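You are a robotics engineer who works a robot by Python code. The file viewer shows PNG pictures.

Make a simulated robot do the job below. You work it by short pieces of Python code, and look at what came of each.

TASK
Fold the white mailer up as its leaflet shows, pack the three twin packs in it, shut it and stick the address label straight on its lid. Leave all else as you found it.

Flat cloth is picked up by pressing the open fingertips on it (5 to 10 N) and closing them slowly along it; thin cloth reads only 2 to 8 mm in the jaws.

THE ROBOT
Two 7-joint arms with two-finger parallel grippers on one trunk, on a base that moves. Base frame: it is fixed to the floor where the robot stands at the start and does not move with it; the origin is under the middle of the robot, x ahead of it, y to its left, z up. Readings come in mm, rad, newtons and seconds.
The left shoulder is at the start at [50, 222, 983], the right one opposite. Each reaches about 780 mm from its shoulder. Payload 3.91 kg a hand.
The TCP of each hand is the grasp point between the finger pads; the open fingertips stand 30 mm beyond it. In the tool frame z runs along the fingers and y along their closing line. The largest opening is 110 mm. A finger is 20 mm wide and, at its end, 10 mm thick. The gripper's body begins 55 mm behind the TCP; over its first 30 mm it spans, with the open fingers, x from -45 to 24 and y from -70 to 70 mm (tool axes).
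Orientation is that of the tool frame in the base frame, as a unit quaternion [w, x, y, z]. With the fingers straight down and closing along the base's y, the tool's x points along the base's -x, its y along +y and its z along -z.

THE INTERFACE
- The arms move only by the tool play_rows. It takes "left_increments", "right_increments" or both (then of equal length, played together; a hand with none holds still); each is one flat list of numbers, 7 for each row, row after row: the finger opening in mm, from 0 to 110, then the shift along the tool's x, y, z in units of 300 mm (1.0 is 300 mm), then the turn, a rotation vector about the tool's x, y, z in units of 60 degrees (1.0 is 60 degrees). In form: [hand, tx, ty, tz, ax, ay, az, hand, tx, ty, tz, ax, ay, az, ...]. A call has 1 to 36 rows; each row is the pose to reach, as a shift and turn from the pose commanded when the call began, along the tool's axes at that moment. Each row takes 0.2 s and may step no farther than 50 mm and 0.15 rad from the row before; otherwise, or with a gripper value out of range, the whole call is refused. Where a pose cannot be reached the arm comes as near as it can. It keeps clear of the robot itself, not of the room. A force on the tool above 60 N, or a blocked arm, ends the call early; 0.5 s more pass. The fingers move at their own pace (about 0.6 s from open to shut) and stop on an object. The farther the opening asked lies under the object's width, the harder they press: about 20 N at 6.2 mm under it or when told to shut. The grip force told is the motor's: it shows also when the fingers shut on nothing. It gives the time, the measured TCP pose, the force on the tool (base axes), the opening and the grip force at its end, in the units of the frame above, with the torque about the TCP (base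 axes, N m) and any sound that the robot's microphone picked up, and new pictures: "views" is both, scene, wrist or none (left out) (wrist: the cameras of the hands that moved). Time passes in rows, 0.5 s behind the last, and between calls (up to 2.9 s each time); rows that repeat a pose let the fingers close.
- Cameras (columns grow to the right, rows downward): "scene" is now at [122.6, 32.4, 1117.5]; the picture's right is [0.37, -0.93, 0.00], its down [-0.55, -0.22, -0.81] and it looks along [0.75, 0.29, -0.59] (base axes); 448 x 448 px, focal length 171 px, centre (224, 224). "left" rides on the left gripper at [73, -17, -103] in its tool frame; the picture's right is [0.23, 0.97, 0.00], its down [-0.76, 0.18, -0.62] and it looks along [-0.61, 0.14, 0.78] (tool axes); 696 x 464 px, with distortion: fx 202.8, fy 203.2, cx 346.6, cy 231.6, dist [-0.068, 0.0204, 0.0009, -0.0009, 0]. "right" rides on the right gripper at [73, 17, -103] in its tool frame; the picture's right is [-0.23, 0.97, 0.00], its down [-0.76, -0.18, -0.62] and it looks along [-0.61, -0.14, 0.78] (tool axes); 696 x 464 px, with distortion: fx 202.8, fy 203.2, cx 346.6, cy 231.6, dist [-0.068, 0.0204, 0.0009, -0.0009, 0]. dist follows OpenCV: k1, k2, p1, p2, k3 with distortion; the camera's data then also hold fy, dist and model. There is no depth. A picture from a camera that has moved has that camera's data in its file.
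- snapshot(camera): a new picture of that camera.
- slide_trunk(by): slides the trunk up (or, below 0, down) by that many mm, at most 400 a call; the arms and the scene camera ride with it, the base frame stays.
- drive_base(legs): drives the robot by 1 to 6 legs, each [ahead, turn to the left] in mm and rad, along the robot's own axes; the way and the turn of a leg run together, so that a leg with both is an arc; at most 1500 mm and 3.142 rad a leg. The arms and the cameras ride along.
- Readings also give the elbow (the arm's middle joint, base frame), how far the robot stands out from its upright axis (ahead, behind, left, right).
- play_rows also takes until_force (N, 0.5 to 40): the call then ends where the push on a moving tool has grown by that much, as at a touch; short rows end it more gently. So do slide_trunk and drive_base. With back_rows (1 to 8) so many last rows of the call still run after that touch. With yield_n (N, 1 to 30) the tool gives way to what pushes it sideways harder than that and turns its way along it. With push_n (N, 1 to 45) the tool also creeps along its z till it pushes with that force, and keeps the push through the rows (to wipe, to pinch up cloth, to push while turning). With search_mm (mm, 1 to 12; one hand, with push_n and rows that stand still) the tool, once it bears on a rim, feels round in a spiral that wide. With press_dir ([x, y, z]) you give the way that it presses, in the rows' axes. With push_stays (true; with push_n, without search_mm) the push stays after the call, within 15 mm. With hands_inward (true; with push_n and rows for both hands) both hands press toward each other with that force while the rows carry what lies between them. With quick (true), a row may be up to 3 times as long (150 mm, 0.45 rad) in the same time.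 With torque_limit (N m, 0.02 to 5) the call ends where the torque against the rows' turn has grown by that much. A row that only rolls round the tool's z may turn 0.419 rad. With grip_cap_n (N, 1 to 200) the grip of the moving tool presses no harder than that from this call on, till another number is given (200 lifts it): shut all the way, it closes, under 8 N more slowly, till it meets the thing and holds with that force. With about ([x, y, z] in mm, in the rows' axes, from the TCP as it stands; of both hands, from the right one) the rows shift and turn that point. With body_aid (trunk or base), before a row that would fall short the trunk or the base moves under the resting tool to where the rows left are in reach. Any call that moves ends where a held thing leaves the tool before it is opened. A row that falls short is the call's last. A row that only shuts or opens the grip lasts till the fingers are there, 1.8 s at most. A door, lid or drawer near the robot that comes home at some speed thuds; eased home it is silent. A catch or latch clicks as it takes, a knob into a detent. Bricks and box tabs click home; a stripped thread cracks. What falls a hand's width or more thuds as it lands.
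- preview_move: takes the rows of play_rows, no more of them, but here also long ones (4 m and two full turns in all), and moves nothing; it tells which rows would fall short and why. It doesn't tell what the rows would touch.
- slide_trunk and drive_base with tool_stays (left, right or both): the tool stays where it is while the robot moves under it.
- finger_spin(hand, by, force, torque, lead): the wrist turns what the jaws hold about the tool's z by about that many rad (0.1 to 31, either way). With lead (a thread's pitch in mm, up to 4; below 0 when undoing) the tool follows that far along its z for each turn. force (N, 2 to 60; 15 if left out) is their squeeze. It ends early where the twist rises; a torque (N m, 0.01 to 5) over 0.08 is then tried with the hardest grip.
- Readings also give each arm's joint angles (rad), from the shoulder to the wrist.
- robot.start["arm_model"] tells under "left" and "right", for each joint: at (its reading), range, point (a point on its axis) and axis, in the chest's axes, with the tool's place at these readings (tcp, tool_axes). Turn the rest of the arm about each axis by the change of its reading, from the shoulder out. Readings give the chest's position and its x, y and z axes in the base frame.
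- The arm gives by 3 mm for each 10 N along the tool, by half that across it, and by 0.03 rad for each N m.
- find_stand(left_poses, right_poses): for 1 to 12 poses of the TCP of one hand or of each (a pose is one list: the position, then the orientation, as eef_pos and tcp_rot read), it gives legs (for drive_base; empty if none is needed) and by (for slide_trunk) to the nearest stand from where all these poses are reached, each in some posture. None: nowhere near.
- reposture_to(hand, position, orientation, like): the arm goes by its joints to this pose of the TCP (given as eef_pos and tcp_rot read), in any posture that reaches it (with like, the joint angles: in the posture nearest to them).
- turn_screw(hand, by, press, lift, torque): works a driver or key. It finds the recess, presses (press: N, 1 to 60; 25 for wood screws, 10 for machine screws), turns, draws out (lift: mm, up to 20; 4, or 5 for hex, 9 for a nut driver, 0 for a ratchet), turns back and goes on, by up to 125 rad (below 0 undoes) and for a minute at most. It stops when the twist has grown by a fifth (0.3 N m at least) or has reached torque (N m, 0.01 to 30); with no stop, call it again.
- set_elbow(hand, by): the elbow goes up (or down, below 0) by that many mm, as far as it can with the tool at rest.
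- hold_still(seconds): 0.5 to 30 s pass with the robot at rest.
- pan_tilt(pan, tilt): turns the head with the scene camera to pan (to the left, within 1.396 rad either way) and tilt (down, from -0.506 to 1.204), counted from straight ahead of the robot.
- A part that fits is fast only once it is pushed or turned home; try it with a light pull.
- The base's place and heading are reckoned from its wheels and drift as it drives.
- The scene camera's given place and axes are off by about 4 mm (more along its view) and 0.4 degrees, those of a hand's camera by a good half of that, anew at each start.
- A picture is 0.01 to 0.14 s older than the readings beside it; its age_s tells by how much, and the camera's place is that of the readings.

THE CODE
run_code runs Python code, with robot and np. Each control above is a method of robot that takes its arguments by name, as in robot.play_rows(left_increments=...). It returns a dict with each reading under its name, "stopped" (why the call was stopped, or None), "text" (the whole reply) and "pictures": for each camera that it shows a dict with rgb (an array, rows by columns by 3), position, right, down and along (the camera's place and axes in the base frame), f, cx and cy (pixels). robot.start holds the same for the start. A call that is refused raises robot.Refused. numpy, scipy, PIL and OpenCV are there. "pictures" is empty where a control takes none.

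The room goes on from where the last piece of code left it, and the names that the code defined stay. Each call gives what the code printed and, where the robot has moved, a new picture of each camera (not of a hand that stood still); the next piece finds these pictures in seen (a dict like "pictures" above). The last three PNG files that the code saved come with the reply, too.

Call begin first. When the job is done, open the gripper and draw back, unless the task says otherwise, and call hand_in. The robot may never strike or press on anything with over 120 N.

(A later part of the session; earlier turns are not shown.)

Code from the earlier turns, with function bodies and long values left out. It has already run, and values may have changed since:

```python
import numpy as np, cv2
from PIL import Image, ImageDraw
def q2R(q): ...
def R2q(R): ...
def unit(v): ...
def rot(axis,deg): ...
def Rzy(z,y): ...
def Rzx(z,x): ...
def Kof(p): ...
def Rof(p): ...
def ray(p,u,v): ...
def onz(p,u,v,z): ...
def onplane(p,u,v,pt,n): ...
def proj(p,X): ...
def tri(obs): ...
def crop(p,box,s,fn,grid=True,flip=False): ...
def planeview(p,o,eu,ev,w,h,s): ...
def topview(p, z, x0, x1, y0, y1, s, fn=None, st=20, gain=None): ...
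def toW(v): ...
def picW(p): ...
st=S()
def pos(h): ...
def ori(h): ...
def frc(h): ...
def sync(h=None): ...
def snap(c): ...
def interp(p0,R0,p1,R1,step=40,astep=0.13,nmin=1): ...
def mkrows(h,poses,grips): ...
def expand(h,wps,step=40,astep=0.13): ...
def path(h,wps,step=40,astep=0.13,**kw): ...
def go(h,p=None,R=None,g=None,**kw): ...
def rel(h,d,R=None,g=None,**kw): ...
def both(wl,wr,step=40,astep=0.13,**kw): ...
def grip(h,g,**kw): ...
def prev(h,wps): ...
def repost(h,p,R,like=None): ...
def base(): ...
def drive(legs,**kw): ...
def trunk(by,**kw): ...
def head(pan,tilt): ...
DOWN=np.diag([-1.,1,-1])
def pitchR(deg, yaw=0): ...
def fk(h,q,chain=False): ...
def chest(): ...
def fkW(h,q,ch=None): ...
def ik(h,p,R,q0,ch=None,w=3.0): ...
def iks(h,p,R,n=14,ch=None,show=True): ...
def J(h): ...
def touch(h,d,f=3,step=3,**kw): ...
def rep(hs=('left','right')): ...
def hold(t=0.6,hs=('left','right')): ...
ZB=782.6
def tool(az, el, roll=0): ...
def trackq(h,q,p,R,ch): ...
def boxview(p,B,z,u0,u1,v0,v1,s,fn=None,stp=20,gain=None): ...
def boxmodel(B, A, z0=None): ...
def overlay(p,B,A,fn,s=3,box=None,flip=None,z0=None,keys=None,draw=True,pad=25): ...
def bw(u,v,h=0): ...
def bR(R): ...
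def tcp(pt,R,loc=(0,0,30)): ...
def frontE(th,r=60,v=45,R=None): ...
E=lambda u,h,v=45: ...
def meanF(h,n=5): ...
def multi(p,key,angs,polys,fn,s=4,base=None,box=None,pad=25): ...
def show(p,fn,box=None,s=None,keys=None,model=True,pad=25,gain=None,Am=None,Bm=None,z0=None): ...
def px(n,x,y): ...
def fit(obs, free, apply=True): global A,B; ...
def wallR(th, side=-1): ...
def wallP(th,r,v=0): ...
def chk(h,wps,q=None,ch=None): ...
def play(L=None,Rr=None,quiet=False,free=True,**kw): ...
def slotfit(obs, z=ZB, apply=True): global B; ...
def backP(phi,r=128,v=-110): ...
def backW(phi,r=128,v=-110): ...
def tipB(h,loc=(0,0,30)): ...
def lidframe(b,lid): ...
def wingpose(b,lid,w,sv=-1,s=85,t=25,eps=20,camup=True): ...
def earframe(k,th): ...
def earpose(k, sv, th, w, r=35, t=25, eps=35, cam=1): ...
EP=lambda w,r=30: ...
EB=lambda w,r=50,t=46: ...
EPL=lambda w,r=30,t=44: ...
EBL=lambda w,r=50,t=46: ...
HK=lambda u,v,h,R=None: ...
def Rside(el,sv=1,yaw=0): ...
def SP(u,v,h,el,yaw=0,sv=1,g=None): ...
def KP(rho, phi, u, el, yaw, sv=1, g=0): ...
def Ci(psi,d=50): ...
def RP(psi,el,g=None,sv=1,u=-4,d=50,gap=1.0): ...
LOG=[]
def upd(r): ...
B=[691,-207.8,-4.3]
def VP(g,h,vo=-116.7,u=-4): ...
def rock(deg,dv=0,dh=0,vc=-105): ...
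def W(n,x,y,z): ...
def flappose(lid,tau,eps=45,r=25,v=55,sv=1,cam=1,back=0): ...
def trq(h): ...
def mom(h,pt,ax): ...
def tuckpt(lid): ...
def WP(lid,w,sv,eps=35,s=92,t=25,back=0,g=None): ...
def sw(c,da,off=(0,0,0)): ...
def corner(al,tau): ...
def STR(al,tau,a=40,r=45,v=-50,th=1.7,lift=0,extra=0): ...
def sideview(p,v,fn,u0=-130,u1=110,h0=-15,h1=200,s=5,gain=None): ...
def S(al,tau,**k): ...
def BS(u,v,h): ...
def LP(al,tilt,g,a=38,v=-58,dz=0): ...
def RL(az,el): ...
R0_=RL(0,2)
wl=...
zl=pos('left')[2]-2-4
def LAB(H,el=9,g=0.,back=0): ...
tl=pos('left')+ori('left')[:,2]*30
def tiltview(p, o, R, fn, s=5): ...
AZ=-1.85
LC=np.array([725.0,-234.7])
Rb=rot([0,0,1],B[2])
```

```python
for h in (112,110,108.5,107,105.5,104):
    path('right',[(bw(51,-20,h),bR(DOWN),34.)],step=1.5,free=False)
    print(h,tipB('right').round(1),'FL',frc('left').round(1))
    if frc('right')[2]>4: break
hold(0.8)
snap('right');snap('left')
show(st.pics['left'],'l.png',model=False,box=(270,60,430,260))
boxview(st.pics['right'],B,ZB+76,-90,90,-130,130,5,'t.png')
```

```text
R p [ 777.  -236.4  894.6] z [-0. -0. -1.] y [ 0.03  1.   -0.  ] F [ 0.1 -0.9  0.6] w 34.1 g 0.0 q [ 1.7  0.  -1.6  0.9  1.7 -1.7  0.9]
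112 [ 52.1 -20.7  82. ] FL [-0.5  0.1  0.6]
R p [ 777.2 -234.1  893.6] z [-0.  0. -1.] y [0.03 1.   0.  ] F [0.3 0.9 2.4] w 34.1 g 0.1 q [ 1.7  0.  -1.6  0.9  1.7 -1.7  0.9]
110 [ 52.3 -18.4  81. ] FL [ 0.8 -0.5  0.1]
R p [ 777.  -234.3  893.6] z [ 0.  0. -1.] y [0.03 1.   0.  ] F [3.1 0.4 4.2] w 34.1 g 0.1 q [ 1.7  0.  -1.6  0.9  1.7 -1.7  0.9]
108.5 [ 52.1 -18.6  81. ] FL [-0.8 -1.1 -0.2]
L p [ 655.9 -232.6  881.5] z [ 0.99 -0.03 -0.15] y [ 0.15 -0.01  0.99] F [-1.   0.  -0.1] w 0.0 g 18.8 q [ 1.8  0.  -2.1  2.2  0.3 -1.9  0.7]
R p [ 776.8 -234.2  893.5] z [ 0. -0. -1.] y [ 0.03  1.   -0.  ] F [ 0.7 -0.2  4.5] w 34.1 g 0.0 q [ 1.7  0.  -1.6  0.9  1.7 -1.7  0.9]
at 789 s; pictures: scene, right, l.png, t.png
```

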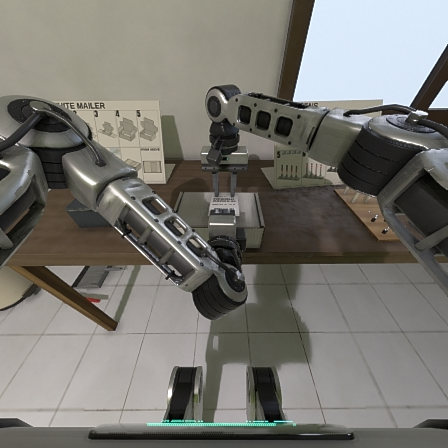

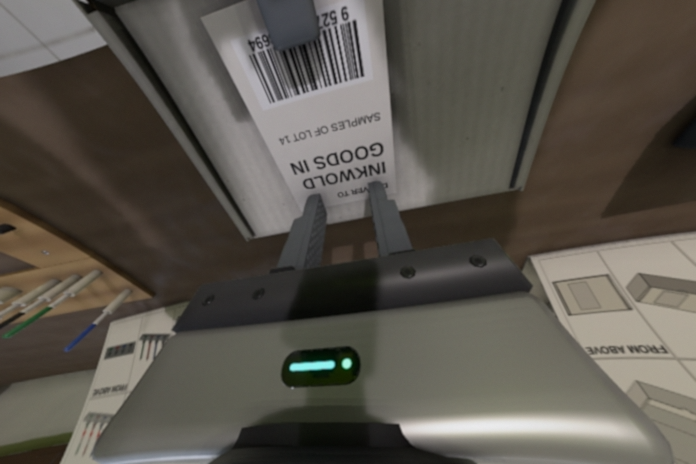

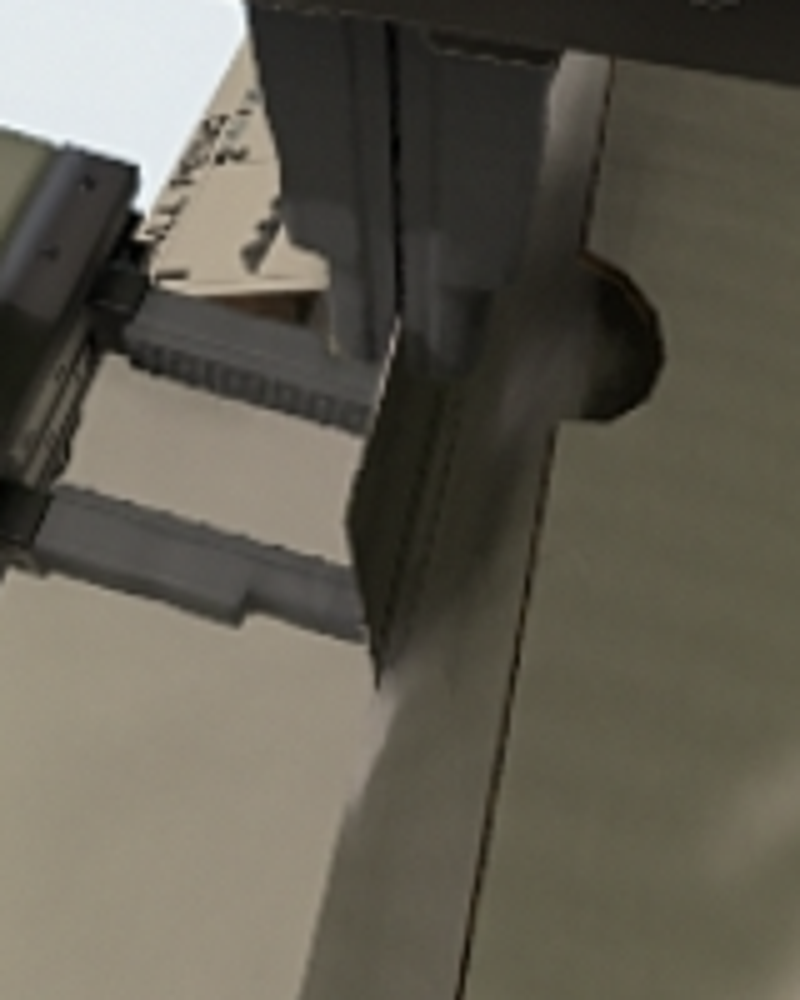

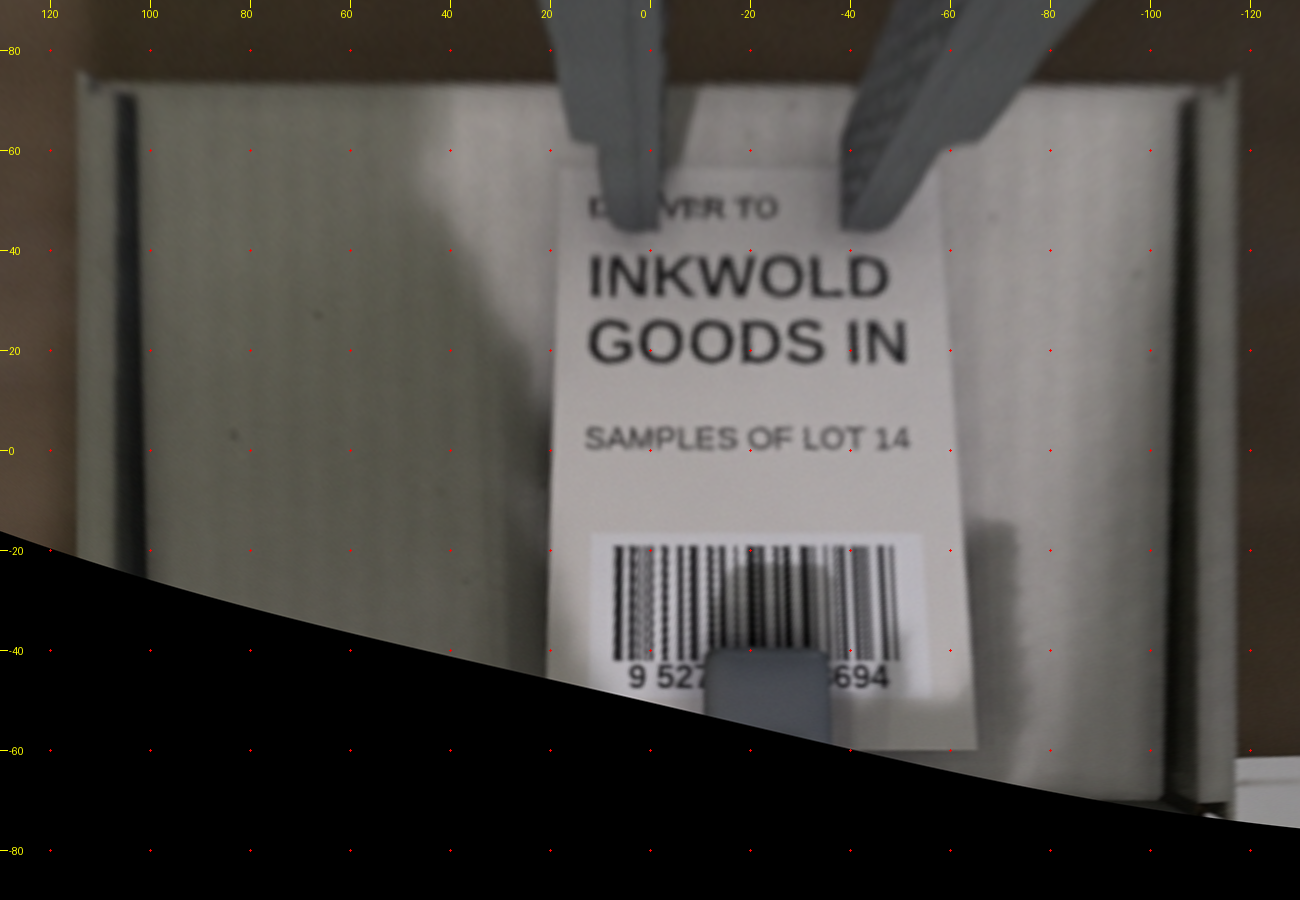

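```python
path('right',[(bw(51,-20,107.3),bR(DOWN),34.)],step=1,free=False)
ok=path('left',[LAB(95.5,g=6)],step=2,free=False)
hold(0.6)
for bk in (6,12,22,34):
    ok=path('left',[LAB(95.5,g=6,back=bk)],step=2,free=False)
    print(bk,ok,'FR',frc('right').round(1))
    if not ok or np.linalg.norm(frc('left'))>5: break
hold(0.8)
snap('right');snap('left')
show(st.pics['left'],'l.png',model=False,box=(270,60,430,260))
boxview(st.pics['right'],B,ZB+76,-90,90,-130,130,5,'t.png')
```

```text
R p [ 776.8 -234.2  893.5] z [ 0.  0. -1.] y [0.03 1.   0.  ] F [-0.8 -2.7  6.7] w 34.1 g 0.0 q [ 1.7  0.  -1.6  0.9  1.7 -1.7  0.9]
L p [ 654.7 -230.8  882.1] z [ 0.99 -0.03 -0.15] y [ 0.15 -0.01  0.99] F [ 0.1 -0.  -1. ] w 6.3 g 0.5 q [ 1.8  0.  -2.1  2.2  0.3 -1.9  0.7]
L p [ 654.8 -230.7  882.2] z [ 0.99 -0.03 -0.15] y [ 0.15 -0.01  0.99] F [ 1.2  0.8 -1.4] w 6.3 g 0.4 q [ 1.8  0.  -2.1  2.2  0.3 -1.9  0.7]
R p [ 776.8 -233.9  893.3] z [-0.  0. -1.] y [0.03 1.   0.  ] F [ 0.1 -0.8  6. ] w 33.8 g 0.0 q [ 1.7  0.  -1.6  0.9  1.7 -1.7  0.9]
L p [ 647.5 -231.7  883.3] z [ 0.99 -0.03 -0.15] y [ 0.15 -0.01  0.99] F [ 0.6 -0.8 -0.5] w 6.3 g 0.2 q [ 1.8  0.  -2.1  2.2  0.3 -1.9  0.7]
6 True FR [ 0.  -1.9  6.8]
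L p [ 642.3 -232.1  884.1] z [ 0.99 -0.03 -0.16] y [ 0.16 -0.    0.99] F [ 0.3 -0.6 -0.6] w 6.3 g 0.2 q [ 1.8  0.  -2.1  2.2  0.3 -2.   0.7]
12 True FR [-0.  -1.8  5.6]
L p [ 633.1 -230.3  886.1] z [ 0.99 -0.03 -0.15] y [ 0.15 -0.01  0.99] F [-0.  -0.1 -0.1] w 5.9 g 0.1 q [ 1.8  0.  -2.1  2.3  0.3 -2.   0.7]
22 True FR [0.5 0.5 1.9]
L p [ 621.1 -231.5  886.2] z [ 0.99 -0.03 -0.15] y [ 0.15 -0.01  0.99] F [-0.3 -0.5  0.3] w 5.9 g 0.1 q [ 1.9 -0.  -2.1  2.3  0.4 -2.   0.8]
34 True FR [-0.4  0.1  4.5]
L p [ 621.4 -231.5  886.1] z [ 0.99 -0.03 -0.16] y [ 0.16 -0.01  0.99] F [-0.1 -0.9 -0.6] w 5.9 g 0.0 q [ 1.9 -0.  -2.1  2.3  0.4 -2.   0.8]
R p [ 774.6 -235.3  890.8] z [-0.  0. -1.] y [0.02 1.   0.  ] F [-0.2 -0.7  2.7] w 34.0 g 0.1 q [ 1.7  0.  -1.6  0.9  1.7 -1.7  0.9]
at 797 s; pictures: scene, left, l.png, t.png
```

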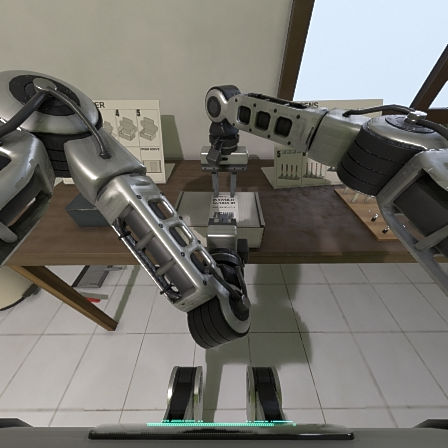

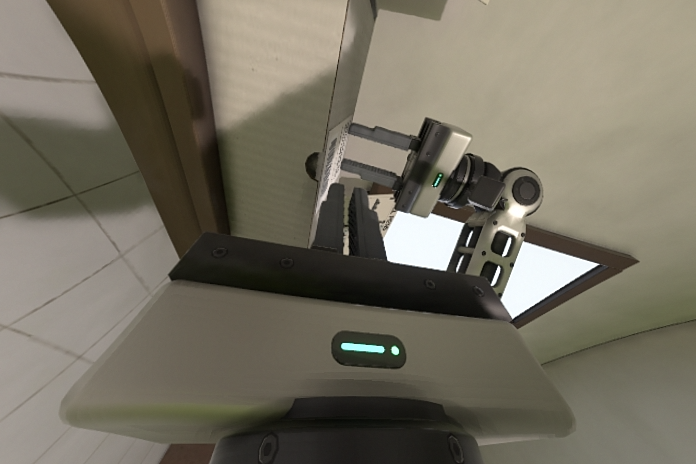

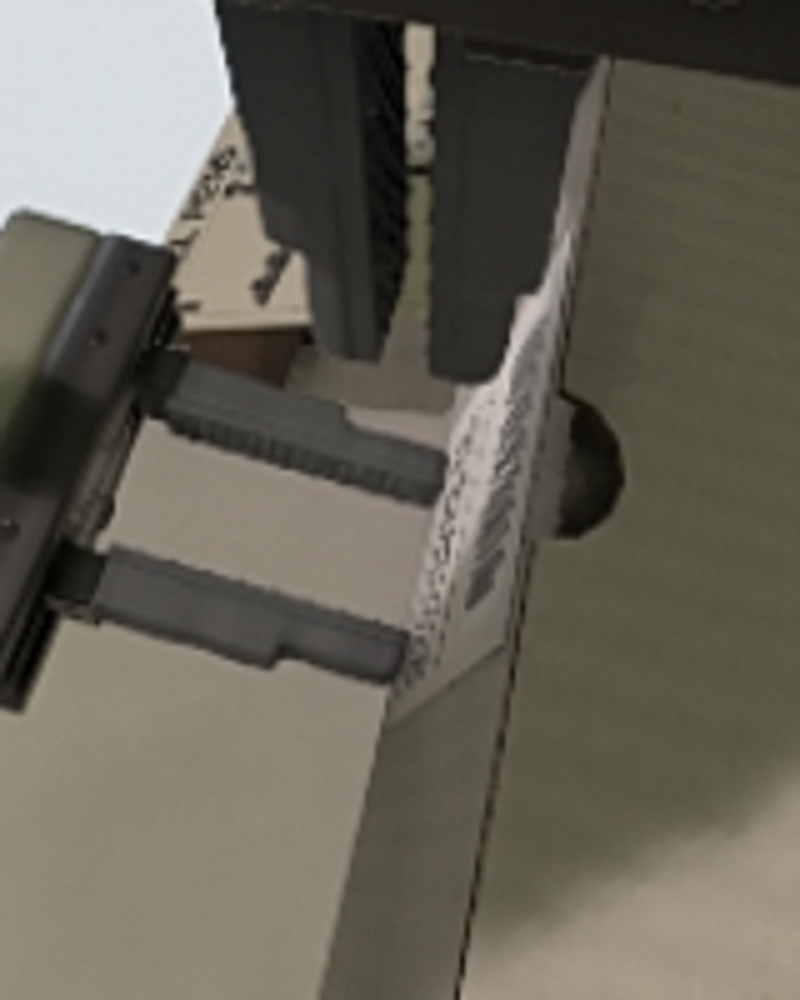

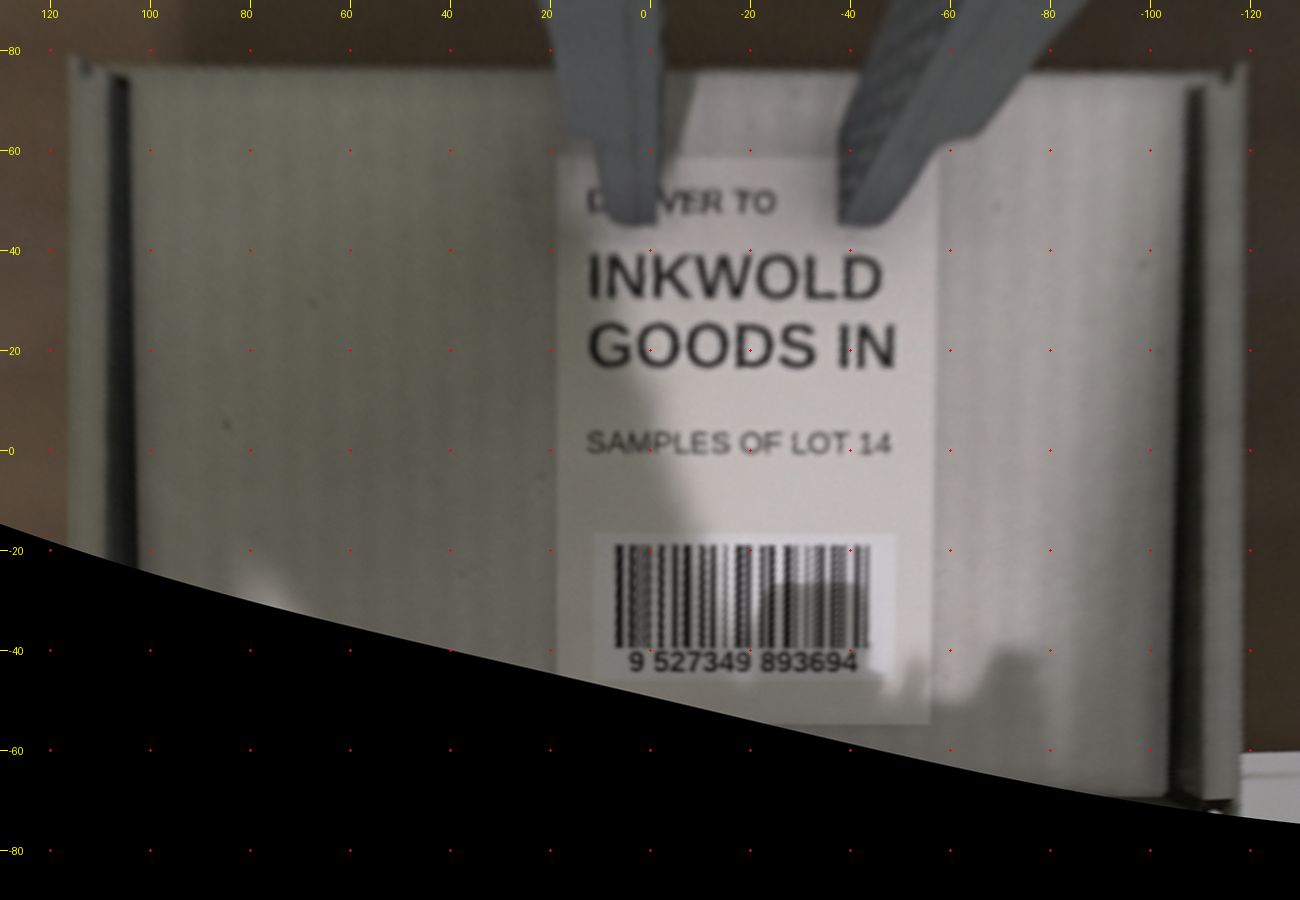

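```python
path('right',[(bw(50,-20,104.5),bR(DOWN),34.)],step=1,free=False)
wl=[([622,-231,925],RL(0,10),30.),([660,-170,965],RL(0,20),30.),([690,-70,985],RL(-10,50),30.),([690,-20,990],RL(-10,80),30.)]
prev('left',wl)
ok=path('left',wl,step=18,astep=0.1)
hold(0.8)
def pressat(u,v,g,f=10):
    path('right',[(bw(u,v,116),bR(DOWN),float(g))],step=10)
    h=106.0-(50-u)*0.015
    for i in range(5):
        ok=path('right',[(bw(u,v,h),bR(DOWN),float(g))],step=2.5,free=False)
        fz=frc('right')[2]
        if fz>f-1.5 or not ok: break
        h-=min(3,max(0.8,(f-fz)/2.5))
    hold(0.8,())
    print('  pressed',u,v,g,round(float(frc('right')[2]),1),tipB('right').round(1))
    path('right',[(bw(u,v,116),bR(DOWN),float(g))],step=5)
path('right',[(bw(50,-20,116),bR(DOWN),34.)],step=4)
pressat(0,-19.5,14)
snap('right')
boxview(st.pics['right'],B,ZB+76,-90,90,-130,130,5,'t.png')
```

```text
R p [ 774.4 -235.2  890.6] z [ 0. -0. -1.] y [ 0.03  1.   -0.  ] F [2.6 0.2 5.3] w 34.1 g 0.2 q [ 1.7  0.  -1.6  0.9  1.7 -1.7  0.9]
every row is in reach
L p [689.9 -20.  989.4] z [ 0.17 -0.03 -0.98] y [ 0.97 -0.18  0.18] F [0.8 0.1 0.2] w 29.9 g 0.0 q [ 2.3  0.8 -2.   1.8  2.  -1.5 -0.9]
L p [690.1 -20.1 989.6] z [ 0.18 -0.03 -0.98] y [ 0.97 -0.17  0.18] F [ 0.1 -0.8  0.6] w 29.9 g 0.1 q [ 2.3  0.8 -2.   1.8  2.  -1.5 -0.9]
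R p [ 774.2 -235.3  890.6] z [ 0. -0. -1.] y [ 0.03  1.   -0.  ] F [ 2.1 -0.7  6.5] w 34.1 g 0.2 q [ 1.7  0.  -1.6  0.9  1.7 -1.7  0.9]
R p [ 775.  -236.1  898.7] z [-0. -0. -1.] y [ 0.03  1.   -0.  ] F [0.1 0.4 0.4] w 33.8 g 0.1 q [ 1.7  0.  -1.5  0.9  1.7 -1.7  0.9]
R p [ 724.7 -232.6  898.2] z [ 0. -0. -1.] y [ 0.03  1.   -0.  ] F [0.9 0.  0.1] w 14.1 g 0.2 q [ 1.7  0.2 -1.5  1.3  1.7 -1.7  1.1]
R p [ 724.3 -234.   889.6] z [ 0.  0. -1.] y [0.03 1.   0.  ] F [-1.3 -0.4  3.7] w 14.1 g 0.0 q [ 1.7  0.2 -1.6  1.3  1.7 -1.7  1.1]
R p [ 724.2 -234.   889.5] z [ 0. -0. -1.] y [ 0.03  1.   -0.  ] F [-0.6 -0.5  7.9] w 14.1 g 0.0 q [ 1.7  0.2 -1.6  1.3  1.7 -1.7  1.1]
R p [ 724.2 -234.   889.4] z [ 0.01 -0.   -1.  ] y [ 0.02  1.   -0.  ] F [-1.3 -1.8  9.5] w 14.1 g 0.1 q [ 1.7  0.2 -1.6  1.3  1.7 -1.7  1.1]
  pressed 0 -19.5 14 9.8 [ -0.6 -19.5  76.8]
R p [ 726.1 -233.6  897.3] z [-0. -0. -1.] y [ 0.02  1.   -0.  ] F [-0.3  0.5 -0.1] w 14.1 g 0.0 q [ 1.7  0.2 -1.5  1.2  1.7 -1.7  1.1]
at 809 s; pictures: scene, right, left, t.png
```

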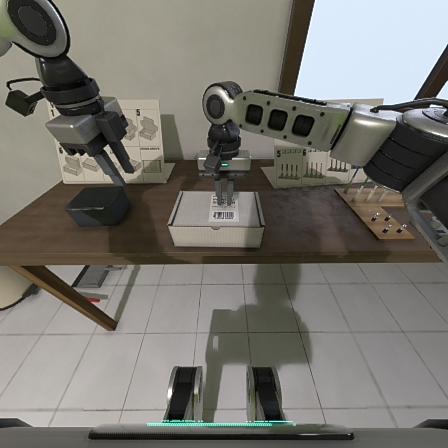

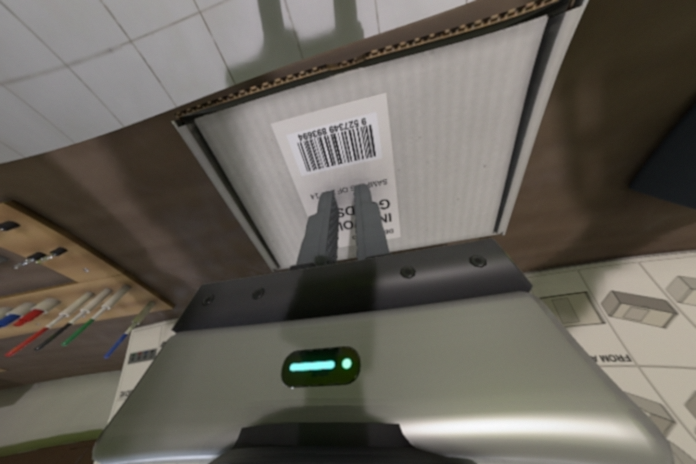

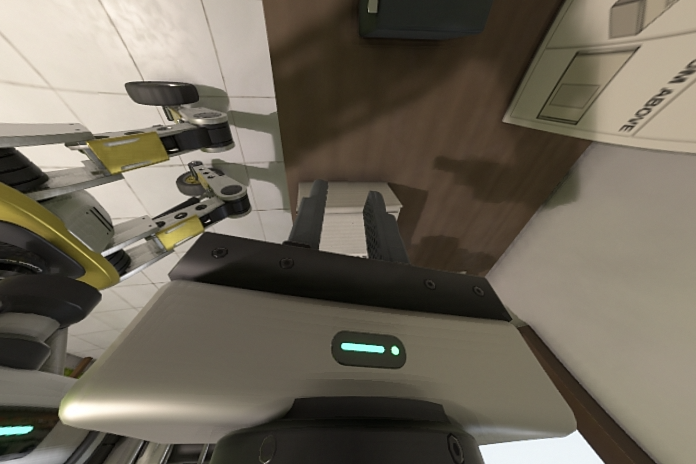

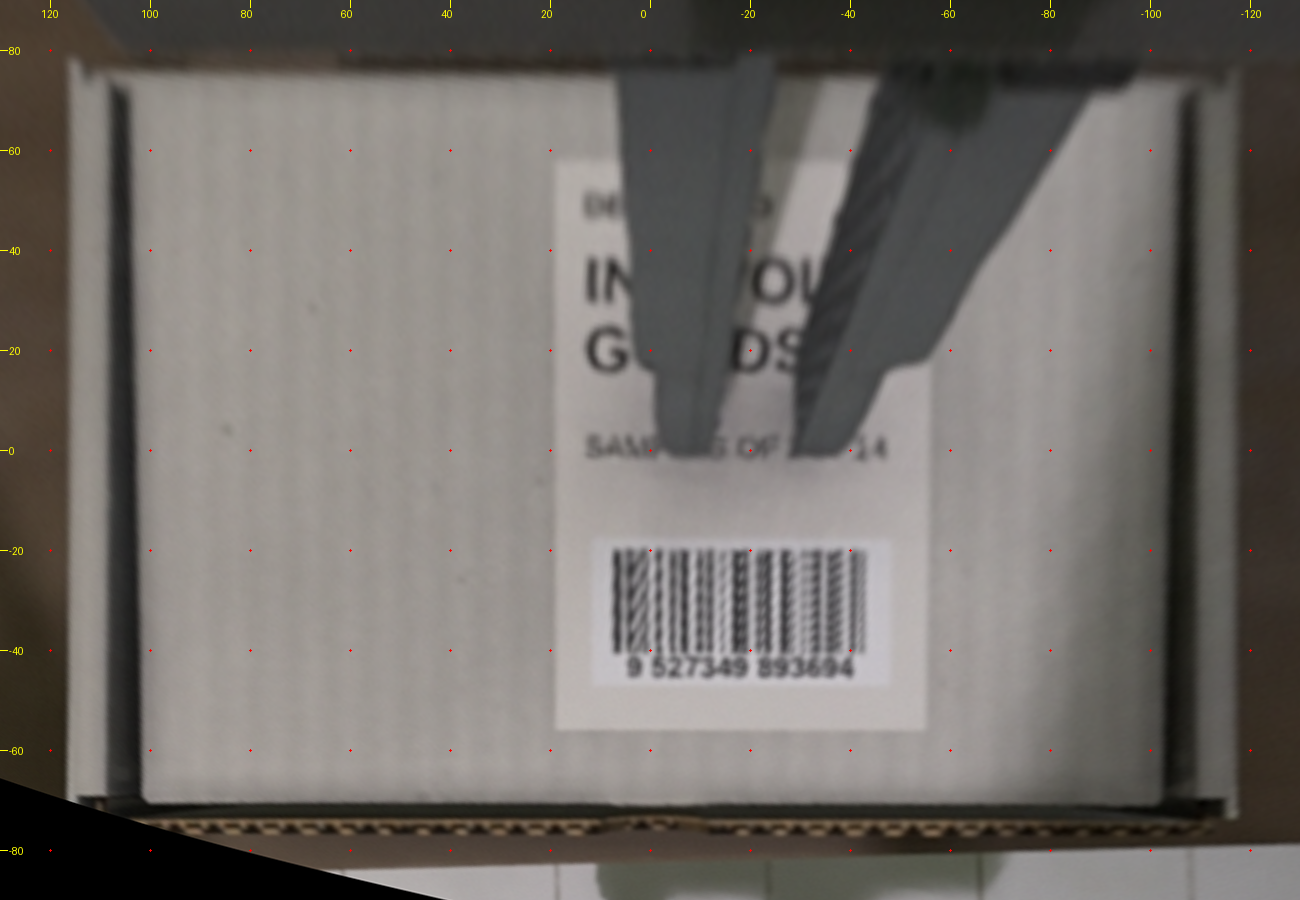

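```python
import io,contextlib
for u,g in ((23,14),(46,14),(46,50),(23,50),(0,50),(-22,50),(-44,50),(-44,14),(-22,14)):
    buf=io.StringIO()
    with contextlib.redirect_stdout(buf): pressat(u,-19,g,f=12)
    print([l for l in buf.getvalue().split('\n') if 'pressed' in l or '>>' in l or '**' in l or '!!' in l])
path('right',[(bw(25,-10,170),bR(DOWN),105.)],step=15)
snap('right')
boxview(st.pics['right'],B,ZB+76,-90,90,-130,130,5,'t.png')
```

```text
['  pressed 23 -19 14 8.9 [ 23.3 -18.4  76. ]']
['  pressed 46 -19 14 11.0 [ 46.  -18.4  78.8]']
['  pressed 46 -19 50 11.7 [ 45.6 -18.8  76.9]']
['  pressed 23 -19 50 11.7 [ 23.6 -18.   78.7]']
['  pressed 0 -19 50 12.3 [ -0.3 -19.2  75.9]']
['  pressed -22 -19 50 13.4 [-23.4 -17.2  76.6]']
['  pressed -44 -19 50 11.5 [-42.9 -18.5  74.2]']
['  pressed -44 -19 14 11.7 [-45.1 -19.5  75.6]']
['  pressed -22 -19 14 12.5 [-21.2 -19.8  75.1]']
R p [ 750.7 -225.7  952.4] z [ 0.  0. -1.] y [0.03 1.   0.  ] F [ 0.4  0.3 -0.3] w 105.4 g 0.0 q [ 1.8  0.  -1.5  1.   1.7 -1.8  1. ]
at 857 s; pictures: scene, right, t.png
```

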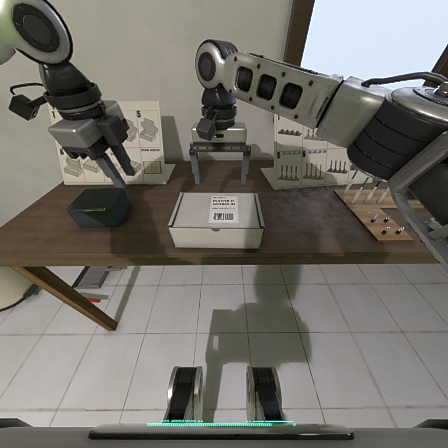

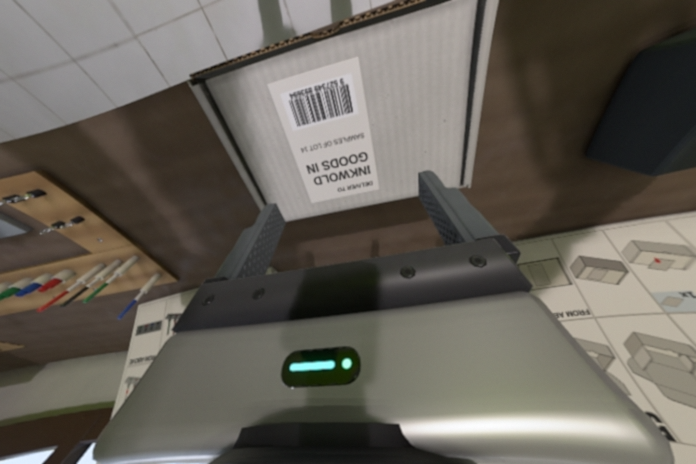

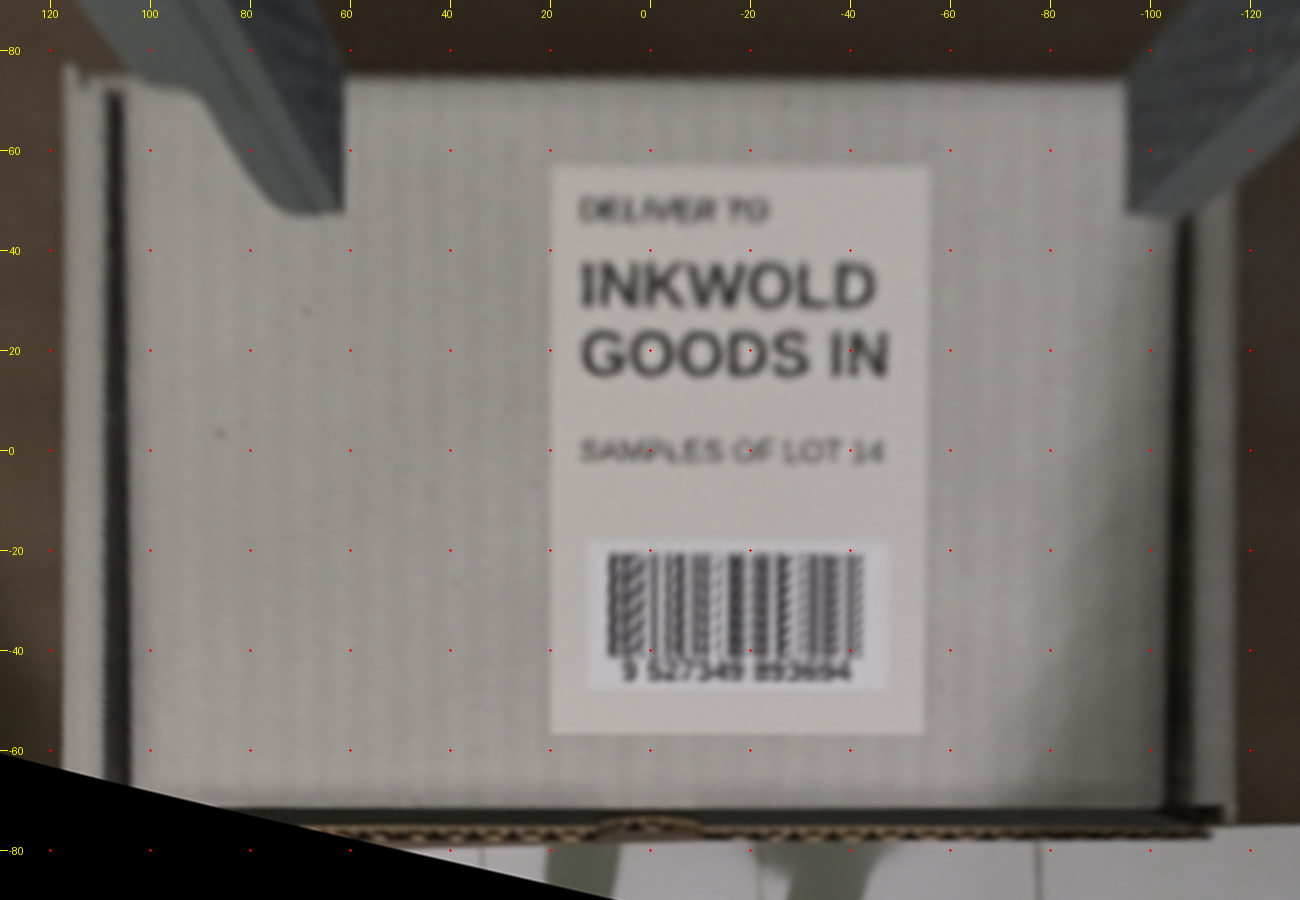

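```python
for t in LOG:
    L=t.split('\n')
    hs=[l for l in L if 'heard' in l.lower()]
    if hs: print([l for l in L if l.startswith('clock')],hs)
def FP(u,g=60): return (bw(u,0,92),bR(DOWN),float(g))
def BP(u,h=80): return (bw(u,0,h),bR(DOWN),90.)
chk('left',[([660,-100,990],DOWN),(bw(-105,0,150),bR(DOWN)),FP(-100),FP(-84)])
chk('right',[(bw(97,0,150),bR(DOWN)),BP(97),BP(85)])
```

```text
['clock: 417.7'] ['heard: click, click']
['clock: 476.8'] ['heard: click, click']
['clock: 651.7'] ['heard: click, click']
   [ 660. -100.  990.] [ 2.1  0.6 -1.7  1.7  2.  -1.7  1.1] err 0.0 m 0.31 elb [ 514.  145. 1135.] wr [ 660. -100. 1180.]
   [ 620. -212.  933.] [ 2.   0.3 -1.6  1.8  1.9 -1.6  1.4] err 0.0 m 0.36 elb [ 557.   69. 1118.] wr [ 620. -212. 1123.]
   [ 625. -212.  875.] [ 1.8  0.3 -1.7  1.8  1.8 -1.5  1.4] err 0.0 m 0.51 elb [ 568.   70. 1081.] wr [ 625. -212. 1065.]
   [ 641. -213.  875.] [ 1.8  0.3 -1.7  1.7  1.8 -1.5  1.4] err 0.0 m 0.5 elb [ 570.   67. 1078.] wr [ 641. -213. 1065.]
   [ 822. -217.  933.] [ 1.8 -0.4 -1.4  0.1  1.5 -1.8  0.5] err 10.6 m 0.03 elb [ 550. -328. 1069.] wr [ 813. -221. 1122.]
   [ 822. -217.  863.] [ 1.6 -0.4 -1.4  0.1  1.4 -1.6  0.5] err 0.8 m 0.05 elb [ 558. -333. 1033.] wr [ 821. -217. 1053.]
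   [ 810. -217.  863.] [ 1.6 -0.2 -1.5  0.5  1.5 -1.7  0.7] err 0.0 m 0.22 elb [ 574. -382. 1030.] wr [ 810. -217. 1053.]
at 857 s; pictures: none, as the robot has not moved
```

```python
RF=bR(pitchR(40))
def FP(u,h=59.5): return (tcp(bw(u,0,h),RF),RF,80.)
wl=[([660,-90,985],pitchR(75),80.),(tcp(bw(-100,10,130),RF),RF,80.),FP(-96)]
prev('left',wl+[FP(-77)])
path('right',[(bw(47,-19,116),bR(DOWN),50.)],step=12)
path('right',[(bw(47,-19,101),bR(DOWN),50.)],step=2.5,free=False)
ok=path('left',wl,step=18,astep=0.1)
snap('right'); pA=st.pics['right']
for u in (-85,-82.5,-80.5,-79,-77.5,-76,-74.5):
    ok=path('left',[FP(u)],step=1.5,free=False)
    print(u,tipB('left').round(1),'FR',frc('right').round(1))
    if not ok or -frc('left')[0]>7: break
hold(0.8)
snap('right');snap('left');snap('scene')
boxview(pA,B,ZB+76,-90,90,-130,130,4,'a.png')
boxview(st.pics['right'],B,ZB+76,-90,90,-130,130,4,'t.png')
show(st.pics['left'],'l.png',model=False,box=(120,40,600,280))
```

```text
every row is in reach
R p [ 773.7 -233.8  896.7] z [ 0. -0. -1.] y [ 0.03  1.   -0.  ] F [ 0.3 -0.3  0.6] w 50.0 g 0.0 q [ 1.7  0.  -1.5  0.9  1.7 -1.7  0.9]
R p [ 770.1 -233.2  890.6] z [ 0.01 -0.   -1.  ] y [ 0.03  1.   -0.  ] F [-1.5  0.3 12.6] w 50.0 g 0.0 q [ 1.7  0.1 -1.5  1.   1.6 -1.7  0.9]
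L p [ 606.2 -211.6  859.9] z [ 0.76 -0.01 -0.64] y [0.02 1.   0.  ] F [-0.6 -0.5  0.1] w 80.2 g 0.0 q [ 2.4 -0.1 -2.2  2.3  1.  -1.2  2.5]
L p [ 616.6 -212.   861.5] z [ 0.76 -0.02 -0.65] y [0.02 1.   0.  ] F [-1.  -0.2  0.8] w 80.2 g 0.1 q [ 2.4 -0.  -2.2  2.3  1.  -1.2  2.5]
-85 [-85.8   0.   59.5] FR [-0.1 -0.9 12.8]
L p [ 620.4 -211.5  862.5] z [ 0.76 -0.02 -0.65] y [0.03 1.   0.01] F [-2.5  0.5 -0.5] w 80.2 g 0.1 q [ 2.4 -0.  -2.2  2.3  1.  -1.1  2.5]
-82.5 [-82.    0.6  60.5] FR [ 0.1 -0.6 12.7]
L p [ 620.4 -211.5  862.5] z [ 0.76 -0.02 -0.65] y [0.03 1.   0.01] F [-6.4  1.2  1.2] w 80.2 g 0.2 q [ 2.4 -0.  -2.2  2.3  1.  -1.1  2.5]
-80.5 [-82.    0.6  60.5] FR [ 0.3 -0.1 11.8]
L p [ 620.5 -211.5  862.4] z [ 0.76 -0.02 -0.65] y [0.03 1.   0.  ] F [-7.8 -0.4  1.7] w 80.2 g 0.1 q [ 2.4 -0.  -2.2  2.3  1.  -1.1  2.5]
-79 [-82.    0.5  60.3] FR [ 1.1 -1.1 11.4]
L p [ 620.3 -213.3  863. ] z [ 0.76 -0.01 -0.65] y [0.02 1.   0.  ] F [-7.1  0.1  2. ] w 80.2 g 0.2 q [ 2.4 -0.  -2.2  2.3  1.  -1.1  2.5]
R p [ 770.4 -233.2  890.6] z [ 0.01 -0.   -1.  ] y [0.03 1.   0.  ] F [ 0.6  0.3 11.2] w 50.0 g 0.0 q [ 1.7  0.1 -1.5  1.   1.6 -1.7  0.9]
at 870 s; pictures: scene, right, left, a.png, t.png, l.png
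```

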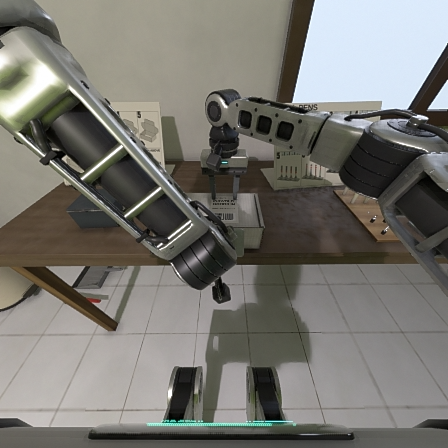

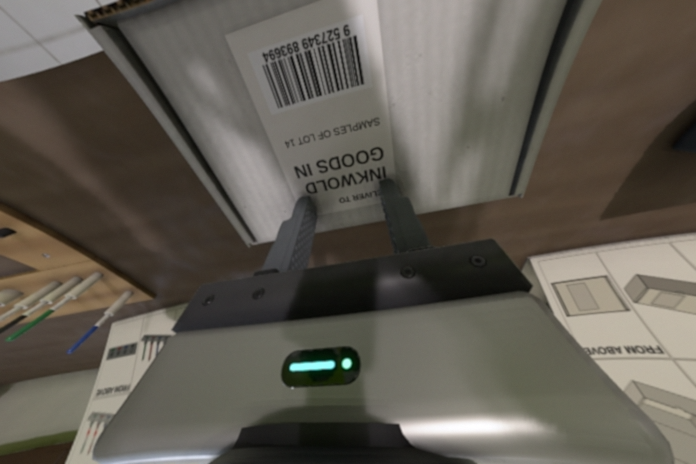

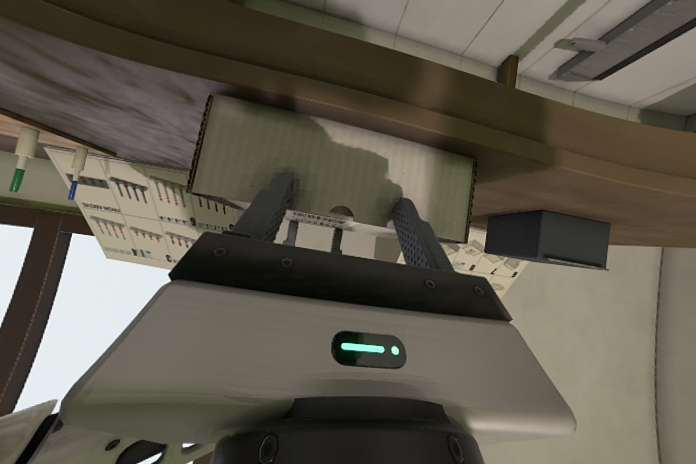

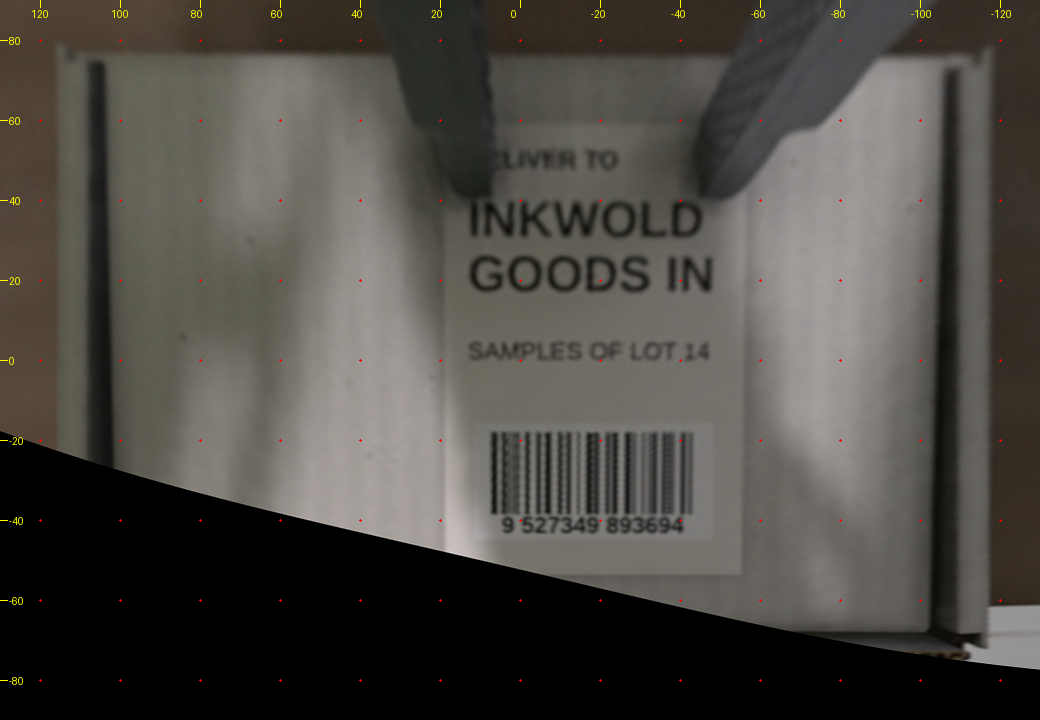

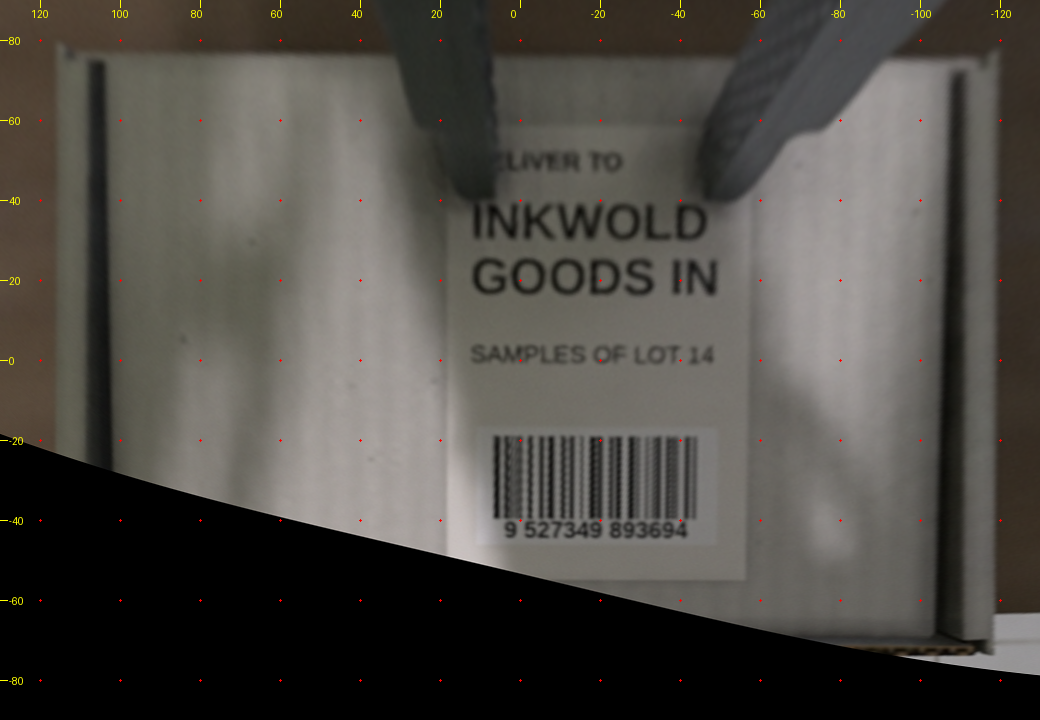

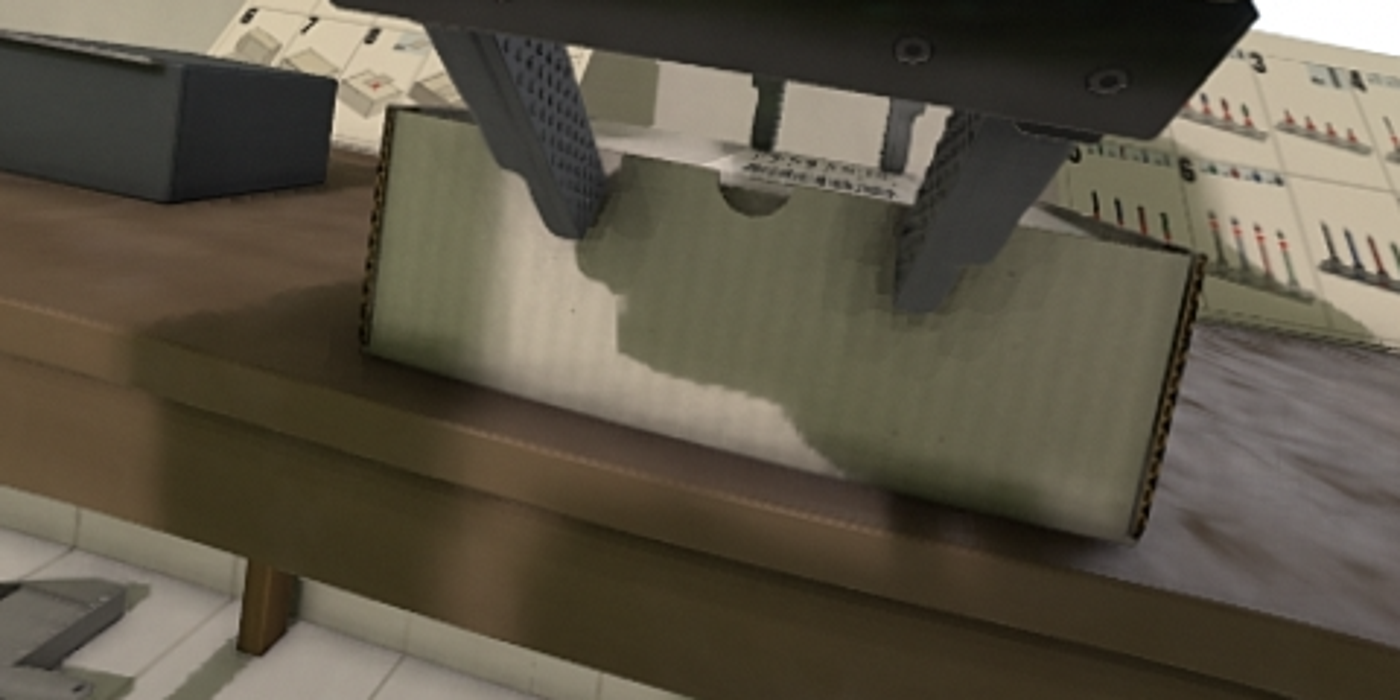

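```python
path('left',[FP(-96)],step=3,free=False)
path('left',[(tcp(bw(-100,20,130),RF),RF,80.),([660,-70,985],pitchR(75),40.),([700,-40,975],bR(DOWN),0.)],step=18,astep=0.1)
path('right',[(bw(47,-19,104.5),bR(DOWN),50.)],step=1.5,free=False)
snap('right'); pA=st.pics['right']
path('right',[(bw(47,-25,104.5),bR(DOWN),50.)],step=0.8,free=False)
hold(0.6,('right',))
snap('right')
boxview(pA,B,ZB+76,-90,90,-130,130,5,'a.png')
boxview(st.pics['right'],B,ZB+76,-90,90,-130,130,5,'t.png')
```

```text
L p [ 606.2 -213.3  860.9] z [ 0.76 -0.01 -0.64] y [0.02 1.   0.  ] F [0.4 0.7 1. ] w 80.2 g 0.0 q [ 2.4 -0.1 -2.2  2.3  1.  -1.2  2.5]
L p [700.1 -38.5 976. ] z [-0.  0. -1.] y [0.03 1.   0.  ] F [ 0.2  0.2 -0.2] w 0.0 g 16.1 q [ 2.3  0.6 -2.2  1.6  2.2 -1.5  0.7]
R p [ 770.6 -233.1  890.8] z [ 0.01  0.   -1.  ] y [0.03 1.   0.  ] F [ 1.8 -0.3  5.8] w 50.0 g 0.1 q [ 1.7  0.1 -1.5  1.   1.6 -1.7  0.9]
R p [ 770.6 -238.9  891.2] z [ 0.  0. -1.] y [0.02 1.   0.  ] F [-1.1  2.9  6.2] w 49.9 g 0.1 q [ 1.7  0.1 -1.5  1.   1.6 -1.7  0.9]
R p [ 770.6 -238.9  891.1] z [ 0.  0. -1.] y [0.02 1.   0.  ] F [-1.2  2.2  6. ] w 49.7 g 0.0 q [ 1.7  0.1 -1.5  1.   1.6 -1.7  0.9]
at 879 s; pictures: scene, right, left, a.png, t.png
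```

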